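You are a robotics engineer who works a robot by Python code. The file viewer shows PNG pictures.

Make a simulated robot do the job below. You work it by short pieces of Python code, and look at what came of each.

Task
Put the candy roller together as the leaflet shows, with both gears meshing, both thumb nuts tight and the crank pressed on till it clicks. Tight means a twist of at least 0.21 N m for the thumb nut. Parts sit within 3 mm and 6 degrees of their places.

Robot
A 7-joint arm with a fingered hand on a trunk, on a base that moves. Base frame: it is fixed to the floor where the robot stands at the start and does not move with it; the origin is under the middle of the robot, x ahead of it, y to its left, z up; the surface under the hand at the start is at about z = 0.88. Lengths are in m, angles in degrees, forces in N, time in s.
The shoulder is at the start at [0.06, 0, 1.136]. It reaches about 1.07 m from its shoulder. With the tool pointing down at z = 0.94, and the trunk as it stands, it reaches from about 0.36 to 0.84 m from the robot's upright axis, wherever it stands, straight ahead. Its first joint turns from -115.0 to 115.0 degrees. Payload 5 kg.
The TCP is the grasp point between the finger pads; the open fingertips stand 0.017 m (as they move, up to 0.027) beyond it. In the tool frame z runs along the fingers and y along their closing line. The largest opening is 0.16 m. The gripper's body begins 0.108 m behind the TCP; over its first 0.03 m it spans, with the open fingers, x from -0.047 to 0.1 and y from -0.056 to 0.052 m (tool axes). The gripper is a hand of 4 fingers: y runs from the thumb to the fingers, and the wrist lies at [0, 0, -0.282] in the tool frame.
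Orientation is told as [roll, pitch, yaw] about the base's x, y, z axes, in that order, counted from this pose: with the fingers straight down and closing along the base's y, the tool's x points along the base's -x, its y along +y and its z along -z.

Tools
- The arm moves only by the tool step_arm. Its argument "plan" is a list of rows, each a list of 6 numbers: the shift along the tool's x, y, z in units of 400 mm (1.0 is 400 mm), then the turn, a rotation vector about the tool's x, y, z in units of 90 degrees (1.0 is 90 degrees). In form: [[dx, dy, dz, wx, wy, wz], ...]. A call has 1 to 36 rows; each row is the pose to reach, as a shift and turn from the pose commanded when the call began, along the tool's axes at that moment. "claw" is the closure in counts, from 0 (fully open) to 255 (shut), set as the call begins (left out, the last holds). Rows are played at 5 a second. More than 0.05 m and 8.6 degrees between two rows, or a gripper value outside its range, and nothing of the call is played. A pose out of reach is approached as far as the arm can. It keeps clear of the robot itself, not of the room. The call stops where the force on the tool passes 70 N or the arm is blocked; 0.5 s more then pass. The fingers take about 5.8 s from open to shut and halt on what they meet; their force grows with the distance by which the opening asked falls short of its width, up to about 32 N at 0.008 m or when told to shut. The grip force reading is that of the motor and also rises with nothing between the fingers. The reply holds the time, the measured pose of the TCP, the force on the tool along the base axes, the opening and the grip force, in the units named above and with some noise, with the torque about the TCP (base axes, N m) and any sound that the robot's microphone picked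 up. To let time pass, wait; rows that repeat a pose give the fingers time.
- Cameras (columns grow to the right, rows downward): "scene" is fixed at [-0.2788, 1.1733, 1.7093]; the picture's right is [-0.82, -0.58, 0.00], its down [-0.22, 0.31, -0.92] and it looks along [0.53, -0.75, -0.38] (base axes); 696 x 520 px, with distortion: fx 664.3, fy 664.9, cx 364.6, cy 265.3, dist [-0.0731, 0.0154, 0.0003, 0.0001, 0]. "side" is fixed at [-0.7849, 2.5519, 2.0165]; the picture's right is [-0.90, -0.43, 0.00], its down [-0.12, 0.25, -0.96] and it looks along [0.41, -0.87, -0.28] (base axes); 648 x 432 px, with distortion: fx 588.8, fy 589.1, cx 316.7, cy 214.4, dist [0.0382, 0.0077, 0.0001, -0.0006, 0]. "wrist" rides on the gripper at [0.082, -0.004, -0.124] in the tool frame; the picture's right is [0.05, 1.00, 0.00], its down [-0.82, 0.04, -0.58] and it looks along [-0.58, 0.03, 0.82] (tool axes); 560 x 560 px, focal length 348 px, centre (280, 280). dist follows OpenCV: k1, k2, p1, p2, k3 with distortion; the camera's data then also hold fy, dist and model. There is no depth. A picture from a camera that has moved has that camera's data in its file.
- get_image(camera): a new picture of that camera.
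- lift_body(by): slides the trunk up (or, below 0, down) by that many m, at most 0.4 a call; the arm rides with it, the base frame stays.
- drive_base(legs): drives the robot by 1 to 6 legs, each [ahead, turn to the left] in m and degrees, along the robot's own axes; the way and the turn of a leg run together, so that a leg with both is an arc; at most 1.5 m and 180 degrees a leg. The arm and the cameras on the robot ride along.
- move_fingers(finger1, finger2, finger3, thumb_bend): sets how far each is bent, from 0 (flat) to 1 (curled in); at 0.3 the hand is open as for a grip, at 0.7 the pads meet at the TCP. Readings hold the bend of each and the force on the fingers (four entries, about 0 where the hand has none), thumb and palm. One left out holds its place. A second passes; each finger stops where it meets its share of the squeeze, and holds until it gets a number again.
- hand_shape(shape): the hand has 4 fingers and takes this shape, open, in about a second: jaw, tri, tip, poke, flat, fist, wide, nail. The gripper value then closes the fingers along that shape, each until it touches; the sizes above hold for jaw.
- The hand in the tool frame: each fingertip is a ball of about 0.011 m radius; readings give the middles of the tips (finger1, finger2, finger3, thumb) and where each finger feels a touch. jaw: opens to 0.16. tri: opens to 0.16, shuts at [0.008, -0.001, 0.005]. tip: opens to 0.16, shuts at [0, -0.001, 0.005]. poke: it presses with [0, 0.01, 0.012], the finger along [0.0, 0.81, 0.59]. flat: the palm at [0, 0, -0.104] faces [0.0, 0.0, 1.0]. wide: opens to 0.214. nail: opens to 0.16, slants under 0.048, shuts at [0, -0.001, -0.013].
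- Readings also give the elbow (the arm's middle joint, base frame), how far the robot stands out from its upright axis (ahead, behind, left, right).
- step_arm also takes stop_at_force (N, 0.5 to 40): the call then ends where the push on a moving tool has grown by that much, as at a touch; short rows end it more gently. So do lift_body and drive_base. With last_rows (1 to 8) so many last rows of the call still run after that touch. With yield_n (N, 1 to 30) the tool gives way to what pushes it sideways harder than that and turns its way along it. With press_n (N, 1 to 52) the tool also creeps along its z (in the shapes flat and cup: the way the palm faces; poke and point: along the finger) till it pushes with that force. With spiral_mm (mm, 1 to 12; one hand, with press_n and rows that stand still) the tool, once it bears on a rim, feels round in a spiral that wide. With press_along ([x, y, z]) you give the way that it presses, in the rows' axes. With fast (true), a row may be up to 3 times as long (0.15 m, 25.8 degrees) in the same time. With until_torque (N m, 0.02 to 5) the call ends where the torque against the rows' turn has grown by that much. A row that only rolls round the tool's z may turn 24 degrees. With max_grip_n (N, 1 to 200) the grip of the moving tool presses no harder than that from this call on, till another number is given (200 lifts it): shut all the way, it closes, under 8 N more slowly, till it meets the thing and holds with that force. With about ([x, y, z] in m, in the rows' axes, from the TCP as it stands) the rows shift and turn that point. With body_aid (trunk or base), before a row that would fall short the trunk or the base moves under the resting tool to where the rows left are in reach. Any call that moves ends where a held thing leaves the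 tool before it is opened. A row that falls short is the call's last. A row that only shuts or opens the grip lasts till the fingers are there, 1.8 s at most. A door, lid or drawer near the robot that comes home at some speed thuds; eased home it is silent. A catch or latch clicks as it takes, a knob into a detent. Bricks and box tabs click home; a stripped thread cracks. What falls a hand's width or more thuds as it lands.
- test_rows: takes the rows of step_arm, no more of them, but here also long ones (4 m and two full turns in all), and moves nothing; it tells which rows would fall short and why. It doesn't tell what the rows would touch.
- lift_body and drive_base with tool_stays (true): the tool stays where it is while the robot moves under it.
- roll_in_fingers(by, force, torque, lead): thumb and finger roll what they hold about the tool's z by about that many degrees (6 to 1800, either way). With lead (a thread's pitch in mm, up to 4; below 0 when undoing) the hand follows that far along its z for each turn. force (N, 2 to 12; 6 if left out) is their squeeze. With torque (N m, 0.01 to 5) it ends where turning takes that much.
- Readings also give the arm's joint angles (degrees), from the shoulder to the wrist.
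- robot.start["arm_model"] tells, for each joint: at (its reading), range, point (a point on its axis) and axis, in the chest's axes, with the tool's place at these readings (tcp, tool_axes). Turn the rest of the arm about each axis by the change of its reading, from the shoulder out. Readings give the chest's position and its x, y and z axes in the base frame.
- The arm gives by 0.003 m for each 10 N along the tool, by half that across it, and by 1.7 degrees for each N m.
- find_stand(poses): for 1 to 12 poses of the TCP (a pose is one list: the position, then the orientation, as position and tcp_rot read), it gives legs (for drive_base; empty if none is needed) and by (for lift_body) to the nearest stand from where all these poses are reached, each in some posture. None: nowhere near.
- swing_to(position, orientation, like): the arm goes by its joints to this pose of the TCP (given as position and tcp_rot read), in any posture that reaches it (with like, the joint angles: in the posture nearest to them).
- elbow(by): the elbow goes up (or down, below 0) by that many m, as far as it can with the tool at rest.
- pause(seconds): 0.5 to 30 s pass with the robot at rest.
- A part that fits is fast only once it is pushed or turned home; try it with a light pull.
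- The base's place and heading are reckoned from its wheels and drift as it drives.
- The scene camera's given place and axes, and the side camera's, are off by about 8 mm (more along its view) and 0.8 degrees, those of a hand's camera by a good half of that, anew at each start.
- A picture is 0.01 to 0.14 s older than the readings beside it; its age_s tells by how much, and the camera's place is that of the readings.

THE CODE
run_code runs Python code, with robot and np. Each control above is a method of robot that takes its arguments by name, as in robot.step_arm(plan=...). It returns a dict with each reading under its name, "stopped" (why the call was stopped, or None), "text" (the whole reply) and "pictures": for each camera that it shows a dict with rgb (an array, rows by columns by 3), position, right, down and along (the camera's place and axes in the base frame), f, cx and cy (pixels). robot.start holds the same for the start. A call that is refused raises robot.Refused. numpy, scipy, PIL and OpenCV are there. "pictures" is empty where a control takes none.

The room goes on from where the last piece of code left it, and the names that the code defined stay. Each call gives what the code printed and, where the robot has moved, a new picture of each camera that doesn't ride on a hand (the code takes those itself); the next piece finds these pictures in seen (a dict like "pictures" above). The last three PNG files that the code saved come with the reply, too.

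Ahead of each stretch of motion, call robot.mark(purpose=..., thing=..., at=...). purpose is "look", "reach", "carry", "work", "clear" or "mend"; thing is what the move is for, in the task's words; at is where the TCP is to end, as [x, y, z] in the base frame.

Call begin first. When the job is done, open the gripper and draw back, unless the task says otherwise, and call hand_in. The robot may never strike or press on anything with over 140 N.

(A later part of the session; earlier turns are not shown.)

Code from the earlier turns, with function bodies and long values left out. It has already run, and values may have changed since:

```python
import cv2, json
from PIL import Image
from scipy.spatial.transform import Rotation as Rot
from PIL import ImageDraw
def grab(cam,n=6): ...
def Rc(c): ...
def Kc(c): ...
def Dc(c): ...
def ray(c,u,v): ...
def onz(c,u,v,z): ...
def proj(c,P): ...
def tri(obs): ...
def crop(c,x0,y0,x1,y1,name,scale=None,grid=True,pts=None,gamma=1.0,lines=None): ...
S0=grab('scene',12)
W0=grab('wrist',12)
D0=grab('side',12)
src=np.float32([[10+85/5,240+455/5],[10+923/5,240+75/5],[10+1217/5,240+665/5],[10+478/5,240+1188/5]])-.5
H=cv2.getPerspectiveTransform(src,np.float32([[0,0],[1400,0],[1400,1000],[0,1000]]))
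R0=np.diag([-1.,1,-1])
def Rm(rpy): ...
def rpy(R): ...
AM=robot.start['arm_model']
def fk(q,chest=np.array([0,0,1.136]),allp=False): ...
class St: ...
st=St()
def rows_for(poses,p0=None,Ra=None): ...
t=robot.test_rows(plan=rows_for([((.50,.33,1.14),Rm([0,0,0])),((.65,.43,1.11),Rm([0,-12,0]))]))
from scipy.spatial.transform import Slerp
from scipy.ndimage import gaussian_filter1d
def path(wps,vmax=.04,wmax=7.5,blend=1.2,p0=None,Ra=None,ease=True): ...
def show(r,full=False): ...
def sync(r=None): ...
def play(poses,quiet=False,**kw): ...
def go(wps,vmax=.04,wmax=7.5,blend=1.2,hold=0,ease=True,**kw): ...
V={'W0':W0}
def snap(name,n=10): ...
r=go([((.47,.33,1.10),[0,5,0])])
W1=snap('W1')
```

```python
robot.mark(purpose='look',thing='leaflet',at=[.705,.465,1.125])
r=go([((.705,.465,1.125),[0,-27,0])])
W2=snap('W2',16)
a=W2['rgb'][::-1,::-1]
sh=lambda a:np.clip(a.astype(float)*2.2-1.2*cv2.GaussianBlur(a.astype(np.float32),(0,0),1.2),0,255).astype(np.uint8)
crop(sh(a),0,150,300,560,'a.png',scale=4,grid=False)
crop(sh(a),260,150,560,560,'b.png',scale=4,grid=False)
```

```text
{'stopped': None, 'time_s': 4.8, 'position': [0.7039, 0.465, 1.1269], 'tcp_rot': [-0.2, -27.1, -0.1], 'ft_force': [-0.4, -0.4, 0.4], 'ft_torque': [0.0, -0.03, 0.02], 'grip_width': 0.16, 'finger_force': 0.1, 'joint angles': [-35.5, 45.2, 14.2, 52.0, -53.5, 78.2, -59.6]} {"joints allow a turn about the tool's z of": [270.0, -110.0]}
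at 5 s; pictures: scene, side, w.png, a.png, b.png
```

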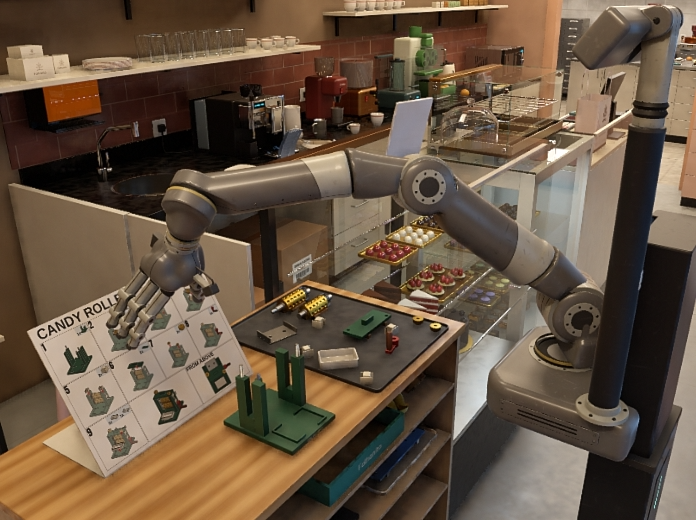

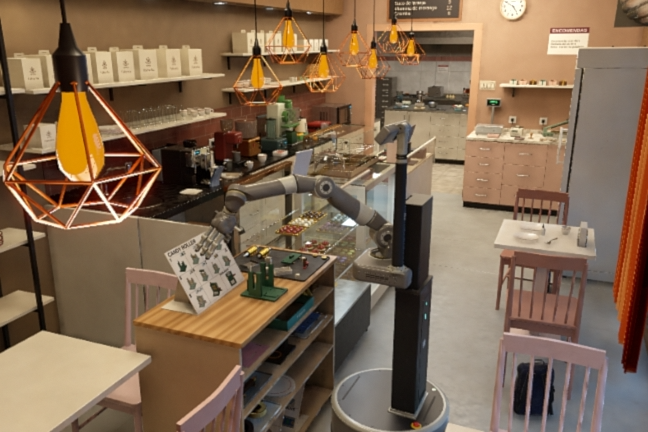

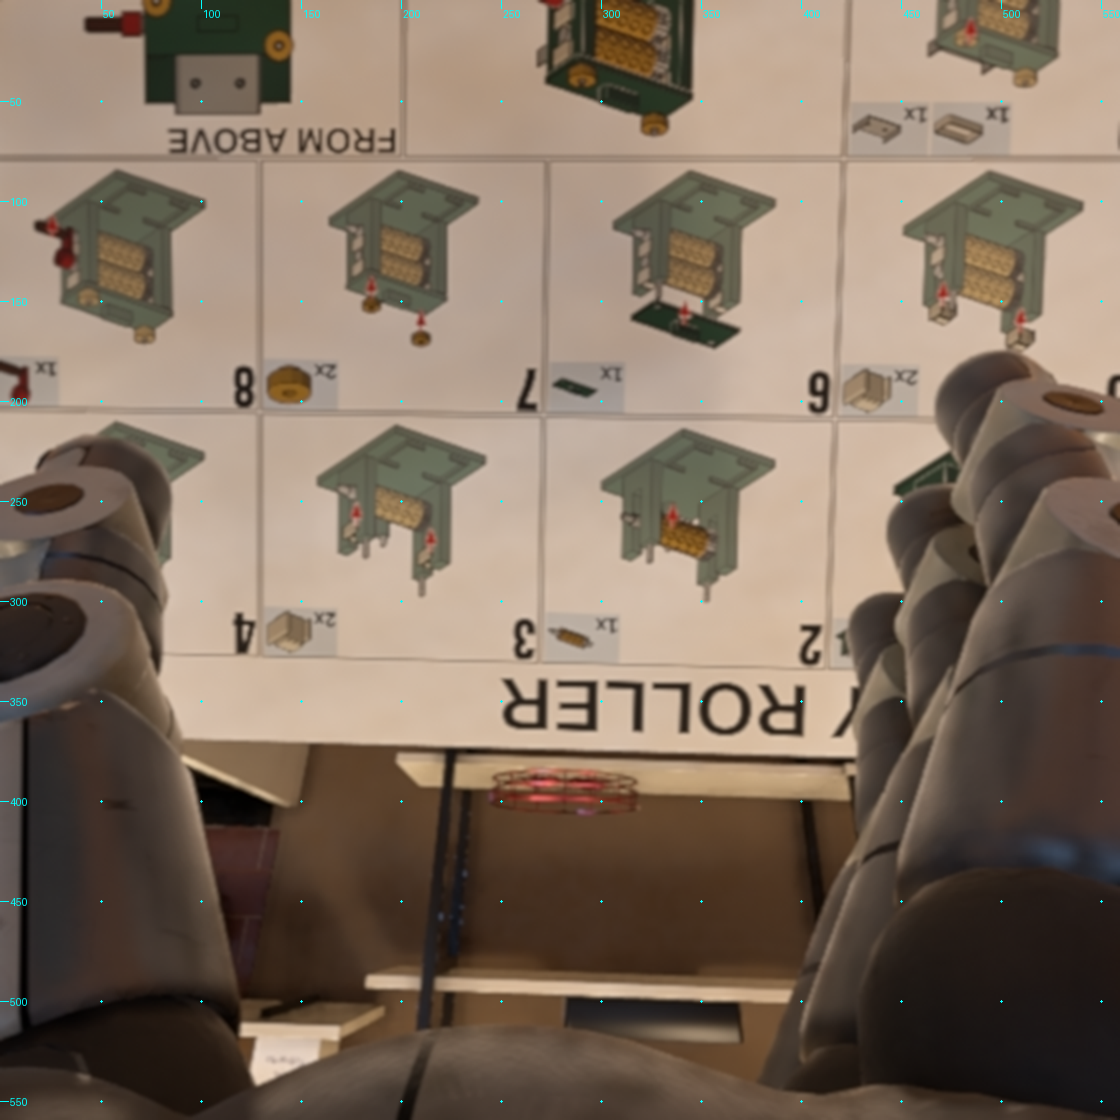

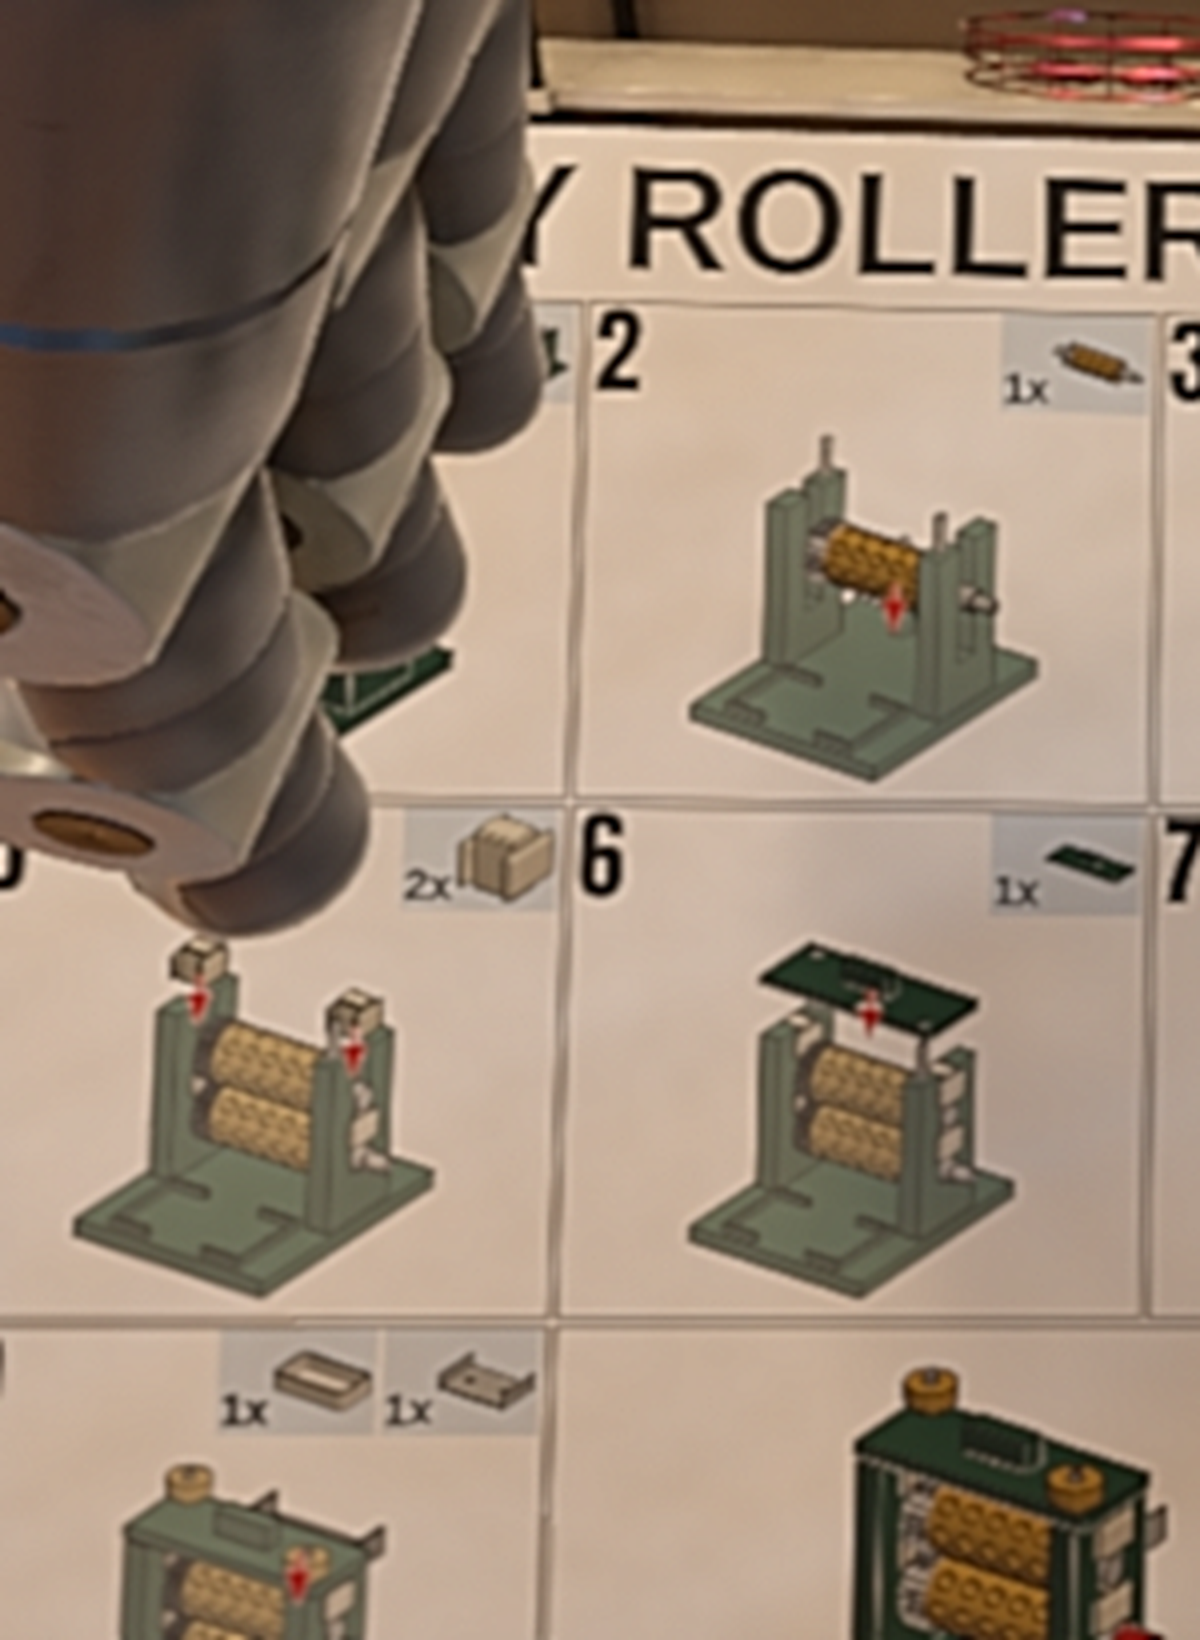

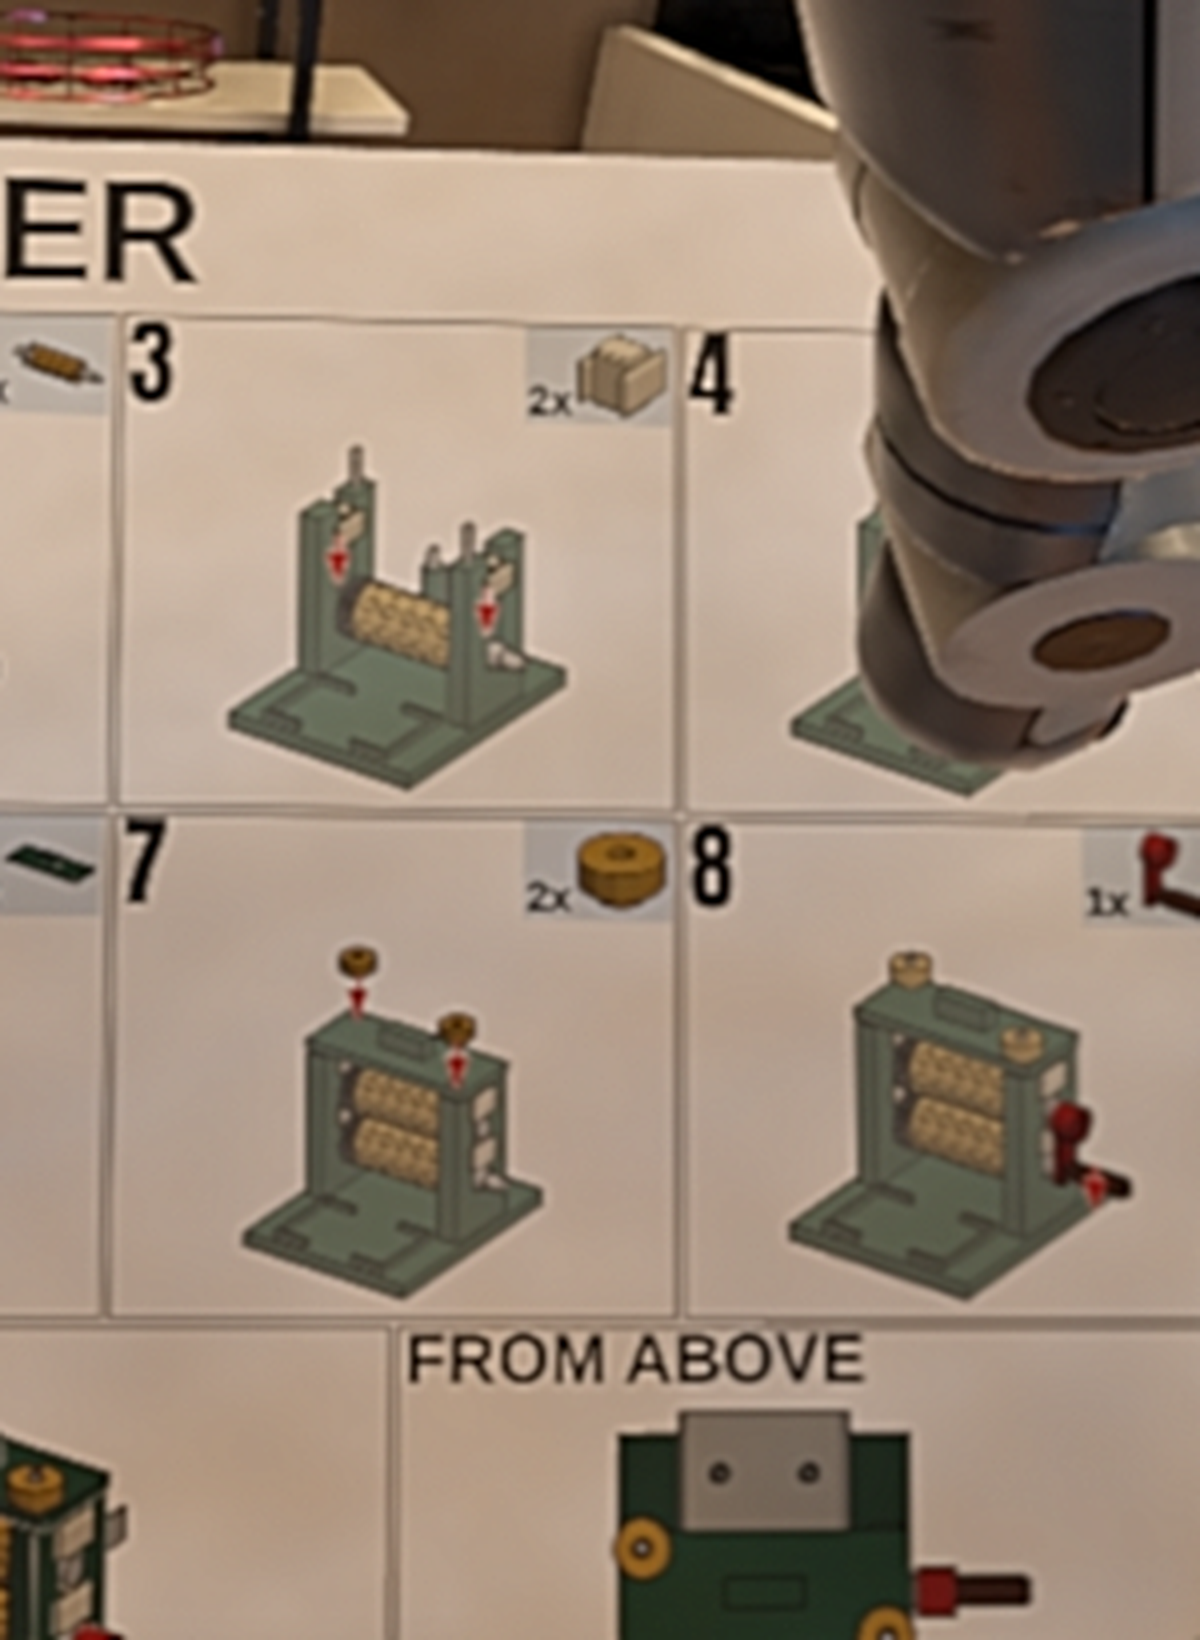

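```python
ps=path([((.64,.35,1.125),[0,0,-88]),((.80,-.02,1.06),[0,0,-90]),((.827,-.067,.915),[0,0,-90])])
print(len(ps),robot.test_rows(plan=rows_for(ps))['text'])
robot.mark(purpose='reach',thing='lower roller',at=[.827,-.067,.915])
r=go([((.64,.35,1.125),[0,0,-88])])
W3=snap('W3')
crop(W1,190,100,410,340,'a.png',scale=5,gamma=.6)
```

```text
28 every row is in reach
fingertips at the last pose, as now bent (base frame): [[0.917, -0.037, 0.91], [0.917, -0.067, 0.91], [0.917, -0.097, 0.91], [0.735, -0.067, 0.912]]
{'stopped': None, 'time_s': 8.1, 'position': [0.6404, 0.3503, 1.1258], 'tcp_rot': [0.2, -0.2, -87.9], 'ft_force': [-0.2, -0.9, -0.2], 'ft_torque': [0.02, -0.02, -0.03], 'grip_width': 0.16, 'finger_force': 0.1, 'joint angles': [-28.8, 40.7, 4.8, 54.6, -35.3, 102.3, -1.1]} {"joints allow a turn about the tool's z of": [240.0, -180.0]}
at 8 s; pictures: scene, side, w.png, a.png
```

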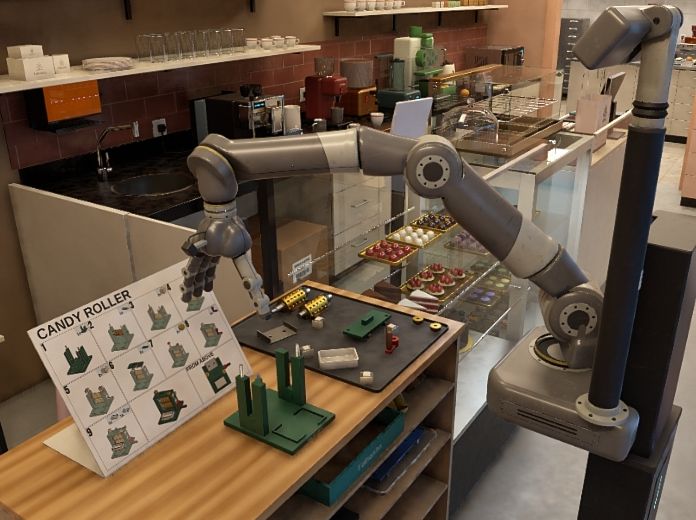

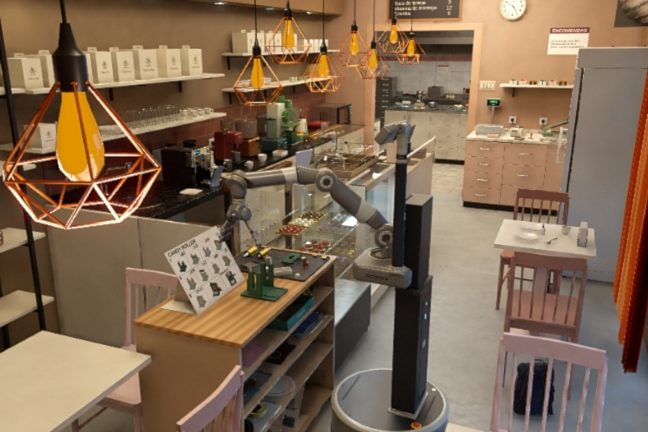

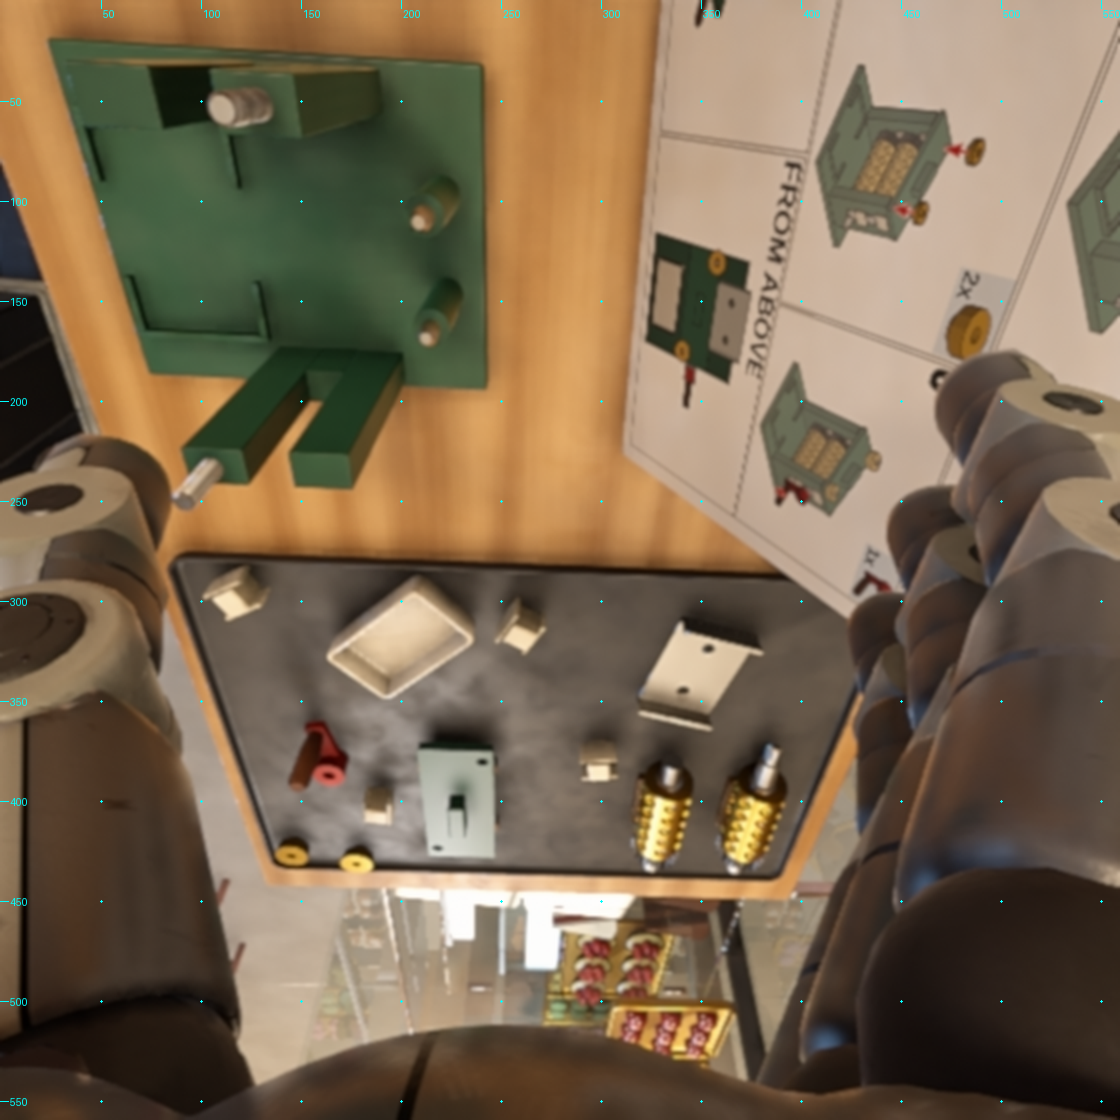

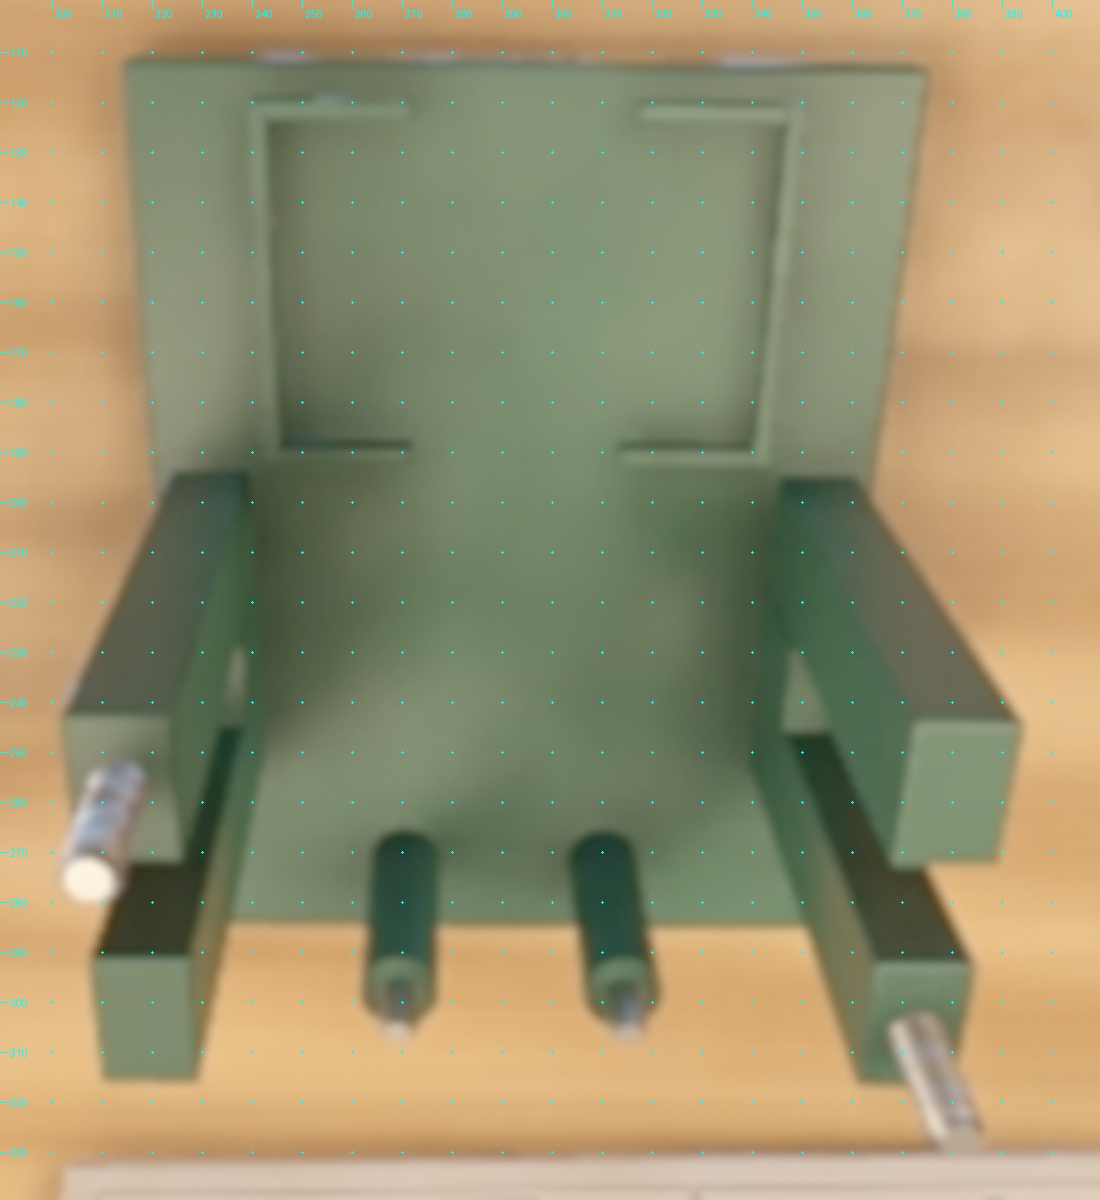

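```python
crop(W3,15,10,255,260,'a.png',scale=5,gamma=.6)
crop(W3,90,275,270,445,'b.png',scale=7,gamma=.8)
crop(W3,240,275,420,445,'c.png',scale=7,gamma=.8)
for k,c in V.items():
    print(k,c['tR'].T@(c['position']-c['tp']),Rot.from_matrix(c['tR'].T@Rc(c)).as_rotvec(degrees=True))
```

```text
W0 [ 0.0816 -0.0029 -0.125 ] [-28.0366 -26.7491  83.9337]
W1 [ 0.0839 -0.0048 -0.124 ] [-28.1062 -26.7611  84.1017]
W2 [ 0.0814 -0.0047 -0.1236] [-28.0445 -26.676   84.0789]
W3 [ 0.0822 -0.0059 -0.1232] [-28.0745 -26.9022  84.0312]
at 8 s; pictures: a.png, b.png, c.png
```

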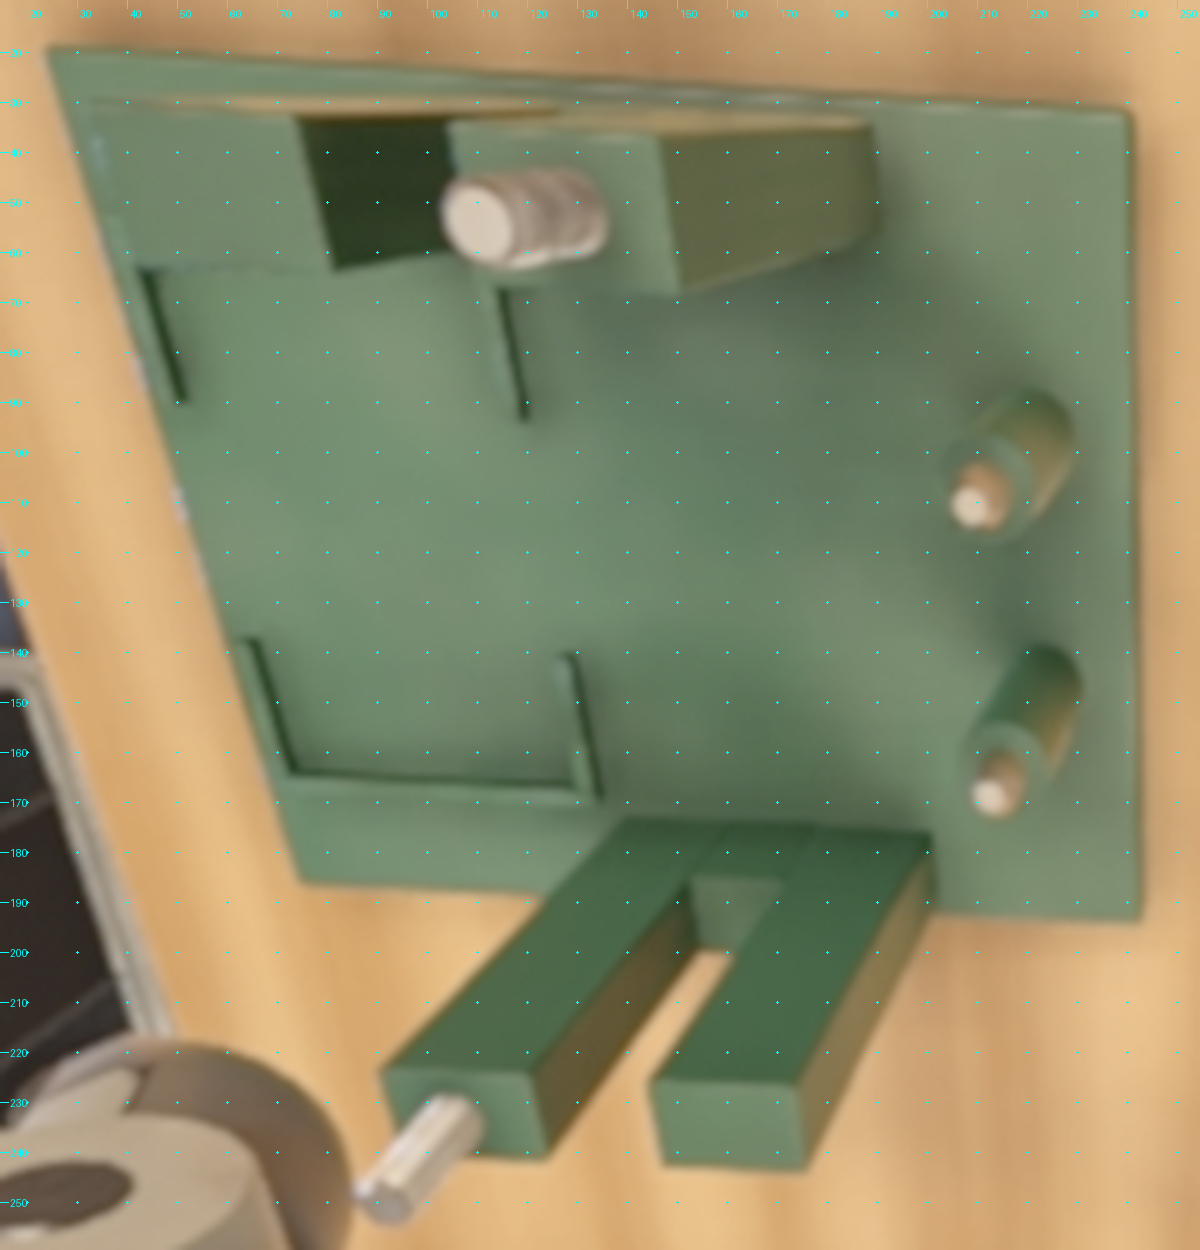

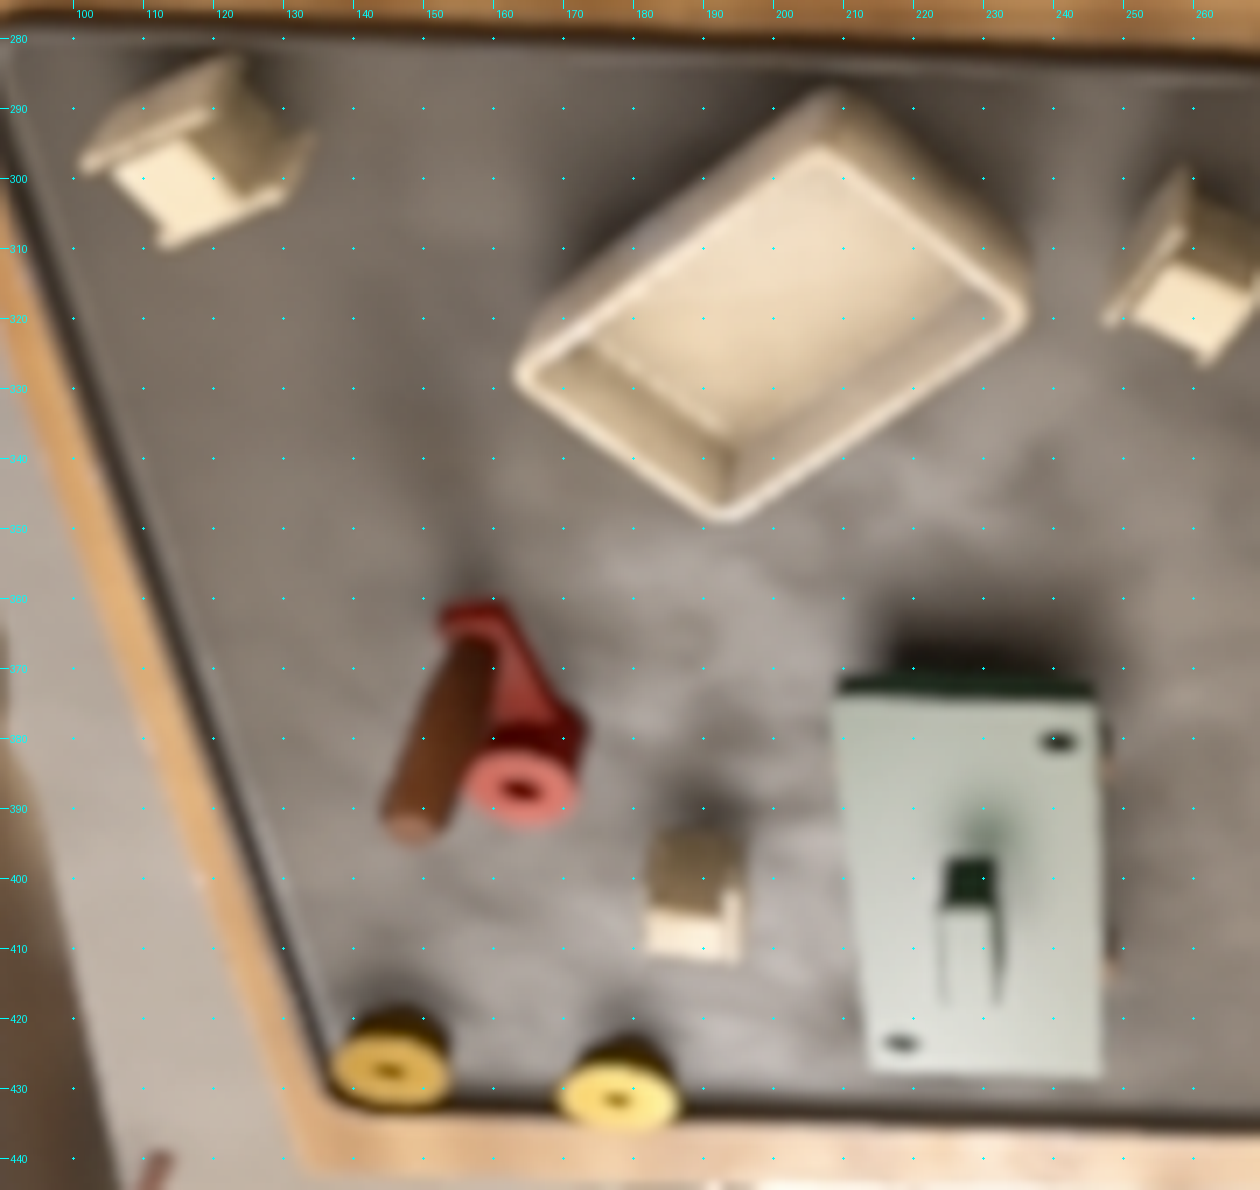

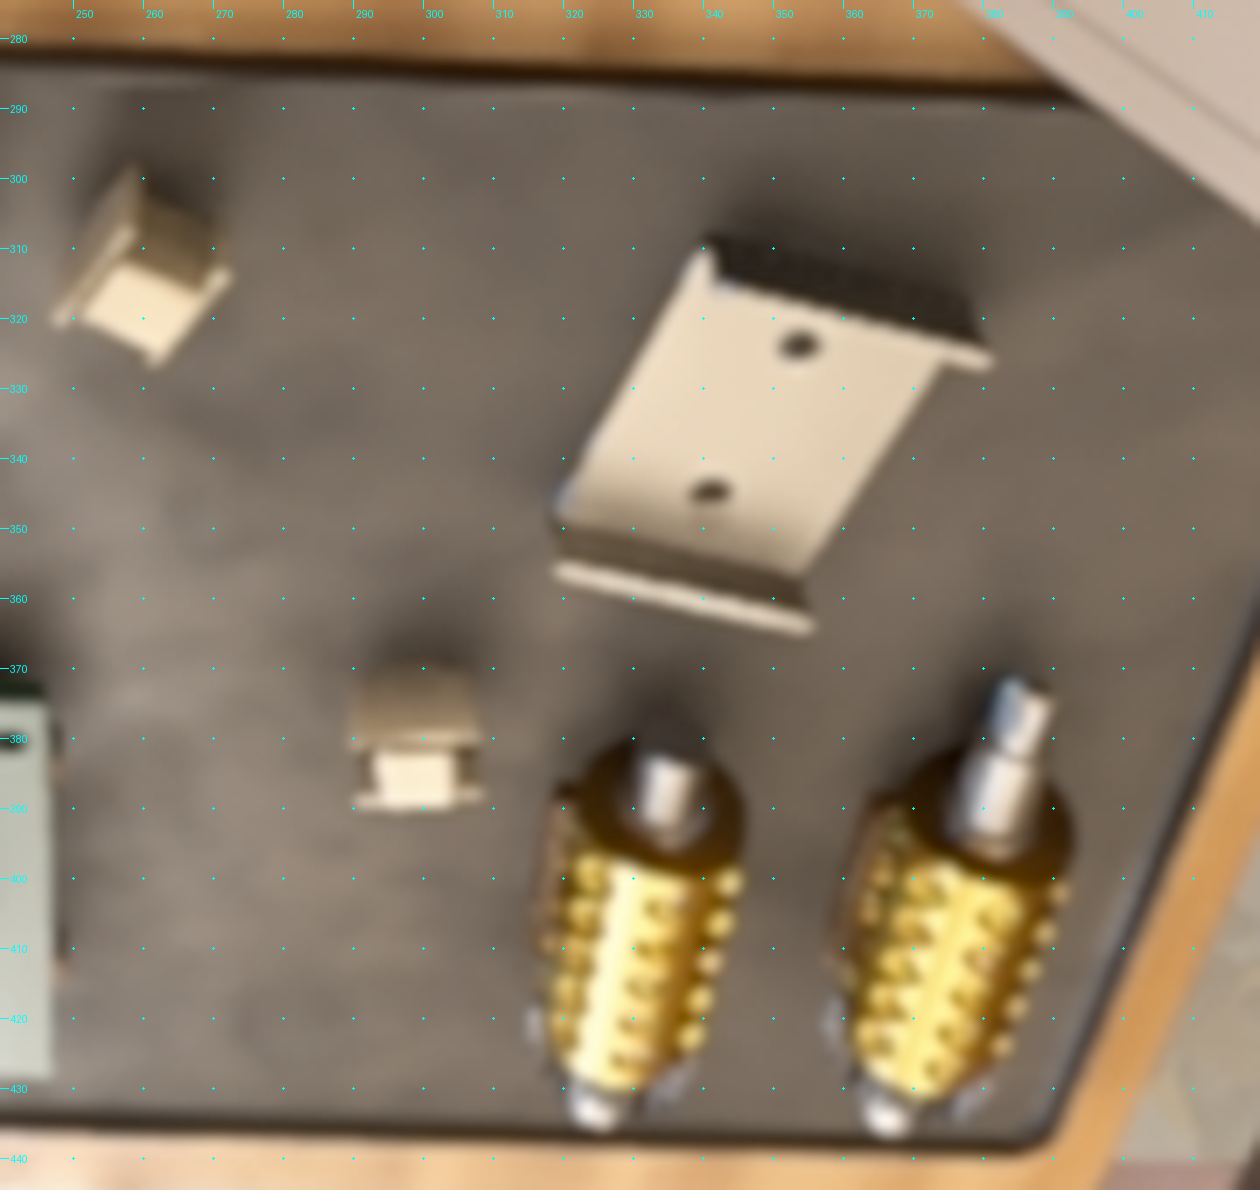

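```python
from scipy.optimize import least_squares
V['S0']=S0
OB=[]
def add(view,x0,y0,s,d):
    for k,(X,Y) in d.items(): OB.append((view,k,x0+X/s-.5,y0+Y/s-.5))
add('W1',190,100,5,{'xf,-yh,0':(124,65),'xf,yh,0':(929,72),'-b,-d,h':(64,713),'-b,-c,h':(169,715),'-a,-c,h':(183,862),'a,-d,h':(93,955),'a,-c,h':(189,956),'b,-d,h':(104,1079),'b,-c,h':(197,1079),'-b,c,h':(914,720),'-b,d,h':(1022,720),'-a,c,h':(891,866),'-a,d,h':(998,863),'a,c,h':(875,962),'a,d,h':(973,962),'b,c,h':(858,1081),'-b,-d,0':(174,473),'-b,-c,0':(248,473),'-b,c,0':(781,478),'-b,d,0':(856,478),'a,c,hs':(783,732),'a,-c,hs':(242,728),'-sx,-sy,sh':(89,879),'sx,sy,sh':(961,1139),'px,-py,ph':(398,1029),'px,py,ph':(629,1031)})
add('W3',15,10,5,{'xf,yh,0':(46,46),'xb,yh,0':(1131,113),'xb,-yh,0':(1141,922),'xf,-yh,0':(301,883),'-b,-c,h':(380,1069),'-a,-c,h':(528,1073),'-a,-d,h':(548,1161),'a,-c,h':(649,1080),'b,-c,h':(796,1085),'a,-d,h':(663,1165),'b,-d,h':(806,1171),'-a,d,h':(296,116),'-a,c,h':(333,271),'a,d,h':(446,122),'b,d,h':(658,135),'b,c,h':(679,294),'-b,-c,0':(624,817),'b,-c,0':(932,833),'b,d,0':(873,122),'-a,-c,hs':(692,877),'-a,-d,hs':(699,950),'sx,sy,sh':(478,222),'-sx,-sy,sh':(385,1202),'px,py,ph':(970,506),'px,-py,ph':(989,797)})
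add('W0',70,60,4,{'nut1':(166,152),'nut2':(180,348),'crank':(590,343),'handle':(689,351),'capA':(332,574),'capB':(679,684),'feed1':(865,973),'feed2':(959,994),'c1':(296,551),'c2':(708,555),'c3':(714,706),'c4':(326,700)})
add('W3',90,275,7,{'nut1':(389,1071),'nut2':(617,1100),'crank':(521,790),'handle':(412,829),'capA':(901,1043),'capB':(1057,742),'c1':(870,1069),'c2':(832,696),'c3':(1097,703),'c4':(1103,1078)})
add('W3',240,275,7,{'feed1':(710,492),'feed2':(799,345)})
add('W1',0,0,2,{'feed2':(201,754)})
add('W0',0,0,2,{'xf,-yh,0':(958,210),'xb,-yh,0':(882,468)})
add('S0',215,335,9,{'xb,yh,0':(80,775),'xf,yh,0':(697,1050),'xf,-yh,0':(1083,718),'xb,-yh,0':(485,480),'sx,sy,sh':(234,268),'-sx,-sy,sh':(738,80),'b,-c,h':(543,146),'a,-c,h':(617,172),'a,-d,h':(662,140),'b,-d,h':(592,115),'-a,d,h':(333,440),'-b,d,h':(408,470),'-b,c,h':(454,435)})
add('S0',210,265,5,{'nut1':(1128,301),'nut2':(1040,268),'capB':(690,324),'capA':(882,253),'feed1':(372,330),'feed2':(301,357)})
def corr(c,e):
    q=dict(c);R=Rc(c);R2=R@Rot.from_rotvec(e[3:6]).as_matrix()
    q['position']=np.array(c['position'])+R@e[:3];q['right'],q['down'],q['along']=R2.T
    if len(e)>6: q['f']=c['f']*(1+e[6])
    return q
dims0=dict(a=.008,b=.028,c=.048,d=.062,h=.115,hs=.035,xf=-.1,xb=.07,yh=.068,sx=.018,sy=.055,sh=.14,px=.055,py=.02,ph=.07)
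def bundle(verbose=True):
    global FD,FP,EW,ES,FR,FO,EV
    free=sorted({k for _,k,_,_ in OB if ',' not in k}); views=sorted({v for v,_,_,_ in OB if v[0]=='W'})
    P0=[tri([(V[v],u,w) for v,k2,u,w in OB if k2==k])[0] for k in free]
    nd=len(dims0)
    x0=np.r_[np.zeros(13),.535,.34,.89,0.04,list(dims0.values()),np.zeros(6*len(views)),np.ravel(P0)]
    def un(x):
        ev=dict(zip(views,x[17+nd:17+nd+6*len(views)].reshape(-1,6)))
        return x[:7],x[7:13],x[13:16],Rot.from_euler('z',x[16]).as_matrix(),dict(zip(dims0,x[17:17+nd])),ev,dict(zip(free,x[17+nd+6*len(views):].reshape(-1,3)))
    def f(x):
        ew,es,o,R,D,ev,fp=un(x)
        C={v:corr(corr(V[v],ew),ev[v]) for v in views};C['S0']=corr(S0,es);res=[]
        for v in C:
            L=[(k,u,w) for v2,k,u,w in OB if v2==v]
            P=[o+R@np.array(eval(k,{},D),float) if ',' in k else fp[k] for k,_,_ in L]
            res.append(((proj(C[v],P)-np.array([l[1:] for l in L]))/.4).ravel())
        pri=[ew[:3]/.005,ew[3:6]/.009,ew[6:]/.003,es[:3]/.01,es[3:]/.014]+[np.r_[e[:3]/.0006,e[3:]/.0012] for e in ev.values()]
        return np.concatenate(res+pri)
    s=least_squares(f,x0,x_scale=.001,loss='soft_l1',f_scale=2)
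    EW,ES,FO,FR,FD,EV,FP=un(s.x)
    sd=np.sqrt(np.diag(np.linalg.inv(s.jac.T@s.jac)))
    if verbose:
        print('rms',np.sqrt(np.mean(s.fun[:2*len(OB)]**2))*.4,'max',np.abs(s.fun[:2*len(OB)]).max()*.4)
        print('EW',EW,sd[:7],'ES',ES);print('frame',FO,np.degrees(s.x[16]),sd[13:17]);print({k:round(v*1000,1) for k,v in FD.items()})
        for k in EV: print(k,EV[k])
        for k in FP: print(k,FP[k])
bundle()
def cam(n):
    c=corr(V[n],EW); return corr(c,EV[n]) if n in EV else c
def F(x,y,z): return FO+FR@np.array([x,y,z])
```

```text
rms 0.35197793190530335 max 1.801943664678447
EW [ 0.0052  0.0027 -0.0007 -0.0042  0.0028 -0.0079  0.0001] [0.0011 0.0027 0.0038 0.0015 0.0021 0.003  0.002 ] ES [ 0.001   0.0022  0.0121 -0.0082 -0.0007  0.0011]
frame [0.5321 0.3515 0.8944] 2.6890606310234872 [0.0009 0.0009 0.0049 0.0034]
{'a': np.float64(8.8), 'b': np.float64(31.5), 'c': np.float64(52.4), 'd': np.float64(67.5), 'h': np.float64(115.8), 'hs': np.float64(33.1), 'xf': np.float64(-103.7), 'xb': np.float64(74.1), 'yh': np.float64(71.0), 'sx': np.float64(20.7), 'sy': np.float64(60.0), 'sh': np.float64(143.4), 'px': np.float64(55.6), 'py': np.float64(22.0), 'ph': np.float64(67.6)}
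W0 [ 0.      0.0001 -0.0004  0.0001 -0.0002  0.0009]
W1 [ 0.     -0.0001  0.0003  0.0005  0.0002 -0.0006]
W3 [ 0.     -0.      0.0001 -0.0006 -0.     -0.0004]
c1 [ 0.5736 -0.1491  0.9045]
c2 [ 0.567  -0.0063  0.9028]
c3 [ 0.6256 -0.0034  0.903 ]
c4 [ 0.6322 -0.148   0.9039]
capA [ 0.5816 -0.1381  0.9037]
capB [ 0.6171 -0.0164  0.9037]
crank [ 0.4971 -0.0437  0.9049]
feed1 [0.7616 0.0626 0.8897]
feed2 [0.7713 0.1052 0.8891]
handle [ 0.488  -0.0089  0.9412]
nut1 [ 0.4507 -0.168   0.9014]
nut2 [ 0.5077 -0.1762  0.9008]
at 8 s; pictures: none, as the robot has not moved
```

```python
def sphere_outline(c,P,r,n=40):
    o=np.array(c['position']);d=P-o;L=np.linalg.norm(d);d/=L
    a=np.cross(d,[0.3,0.5,1]);a/=np.linalg.norm(a);b=np.cross(d,a)
    t=np.linspace(0,2*np.pi,n);C=P-d*r*r/L;rr=r*np.sqrt(1-r*r/L/L)
    return proj(c,C+rr*(np.outer(np.cos(t),a)+np.outer(np.sin(t),b)))
def circ(c,P,ax,r,n=40):
    d=np.array(ax,float);d/=np.linalg.norm(d);a=np.cross(d,[0.3,0.5,.8]);a/=np.linalg.norm(a);b=np.cross(d,a)
    t=np.linspace(0,2*np.pi,n);return proj(c,np.array(P)+r*(np.outer(np.cos(t),a)+np.outer(np.sin(t),b)))
def box(c,o,R,lo,hi):
    L=[]
    for ax in range(3):
        i,j=[k for k in range(3) if k!=ax]
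        for a in(lo[i],hi[i]):
            for b in(lo[j],hi[j]):
                p=np.zeros((2,3));p[:,i]=a;p[:,j]=b;p[:,ax]=[lo[ax],hi[ax]];L.append(proj(c,o+p@R.T))
    return L
CT=np.mean([c['tR'].T@(c['position']-c['tp']) for k,c in V.items() if k[0]=='W'],0)
CR=Rot.from_matrix([c['tR'].T@Rc(c) for k,c in V.items() if k[0]=='W']).mean().as_matrix()
print(CT,CR.T)
def toolpose(c):
    R=Rc(c)@CR.T; return np.array(c['position'])-R@CT,R
def tips(n,r=.011):
    c=cam(n);p,R=toolpose(V[n]); return [sphere_outline(c,p+R@np.array(t),r) for t in V[n]['r']['fingertips']]
crop(W2,0,190,130,320,'a.png',lines=tips('W2'),gamma=.7)
crop(W2,400,160,560,350,'b.png',lines=tips('W2'),gamma=.7)
for i in range(3):
    p=robot.get_image(camera='wrist')['pictures']['wrist'];print(p['position'],p['along'])
for k in ['W0','W1','W2','W3']:
    p,R=toolpose(V[k]);q=V[k]['r'];P,R2=fk(q['joint angles'],np.array(q['chest position']));print(p,rpy(R),q['position'],q['tcp_rot'],P,rpy(R2))
```

```text
[ 0.0823 -0.0046 -0.1239] [[ 0.0515  0.9987  0.0014]
 [-0.8154  0.0428 -0.5773]
 [-0.5766  0.0286  0.8166]]
[0.631  0.4326 1.2487] [ 0.0514 -0.5792 -0.8135]
[0.631  0.4326 1.2487] [ 0.0514 -0.5792 -0.8135]
[0.631  0.4326 1.2487] [ 0.0514 -0.5792 -0.8135]
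[0.4562 0.0303 1.2378] [-0.0362  0.023   0.1003] [0.4556, 0.0286, 1.2368] [0.0, 0.0, 0.0] [0.4543 0.0289 1.2375] [-0.0408  0.0278  0.0643]
[0.4688 0.33   1.1014] [ 0.1473  4.7883 -0.1546] [0.4704, 0.3302, 1.1012] [0.1, 4.8, -0.1] [0.4692 0.3304 1.1015] [ 0.1322  4.8122 -0.1852]
[0.7047 0.465  1.1267] [ -0.1413 -27.0205  -0.1148] [0.7039, 0.465, 1.1269] [-0.2, -27.1, -0.1] [0.7027 0.4652 1.1265] [ -0.1045 -26.9853  -0.1366]
[0.6389 0.3499 1.1252] [  0.1325  -0.2906 -87.9332] [0.6404, 0.3503, 1.1258] [0.2, -0.2, -87.9] [0.6392 0.3494 1.1256] [  0.1706  -0.2777 -87.9765]
at 8 s; pictures: a.png, b.png
```

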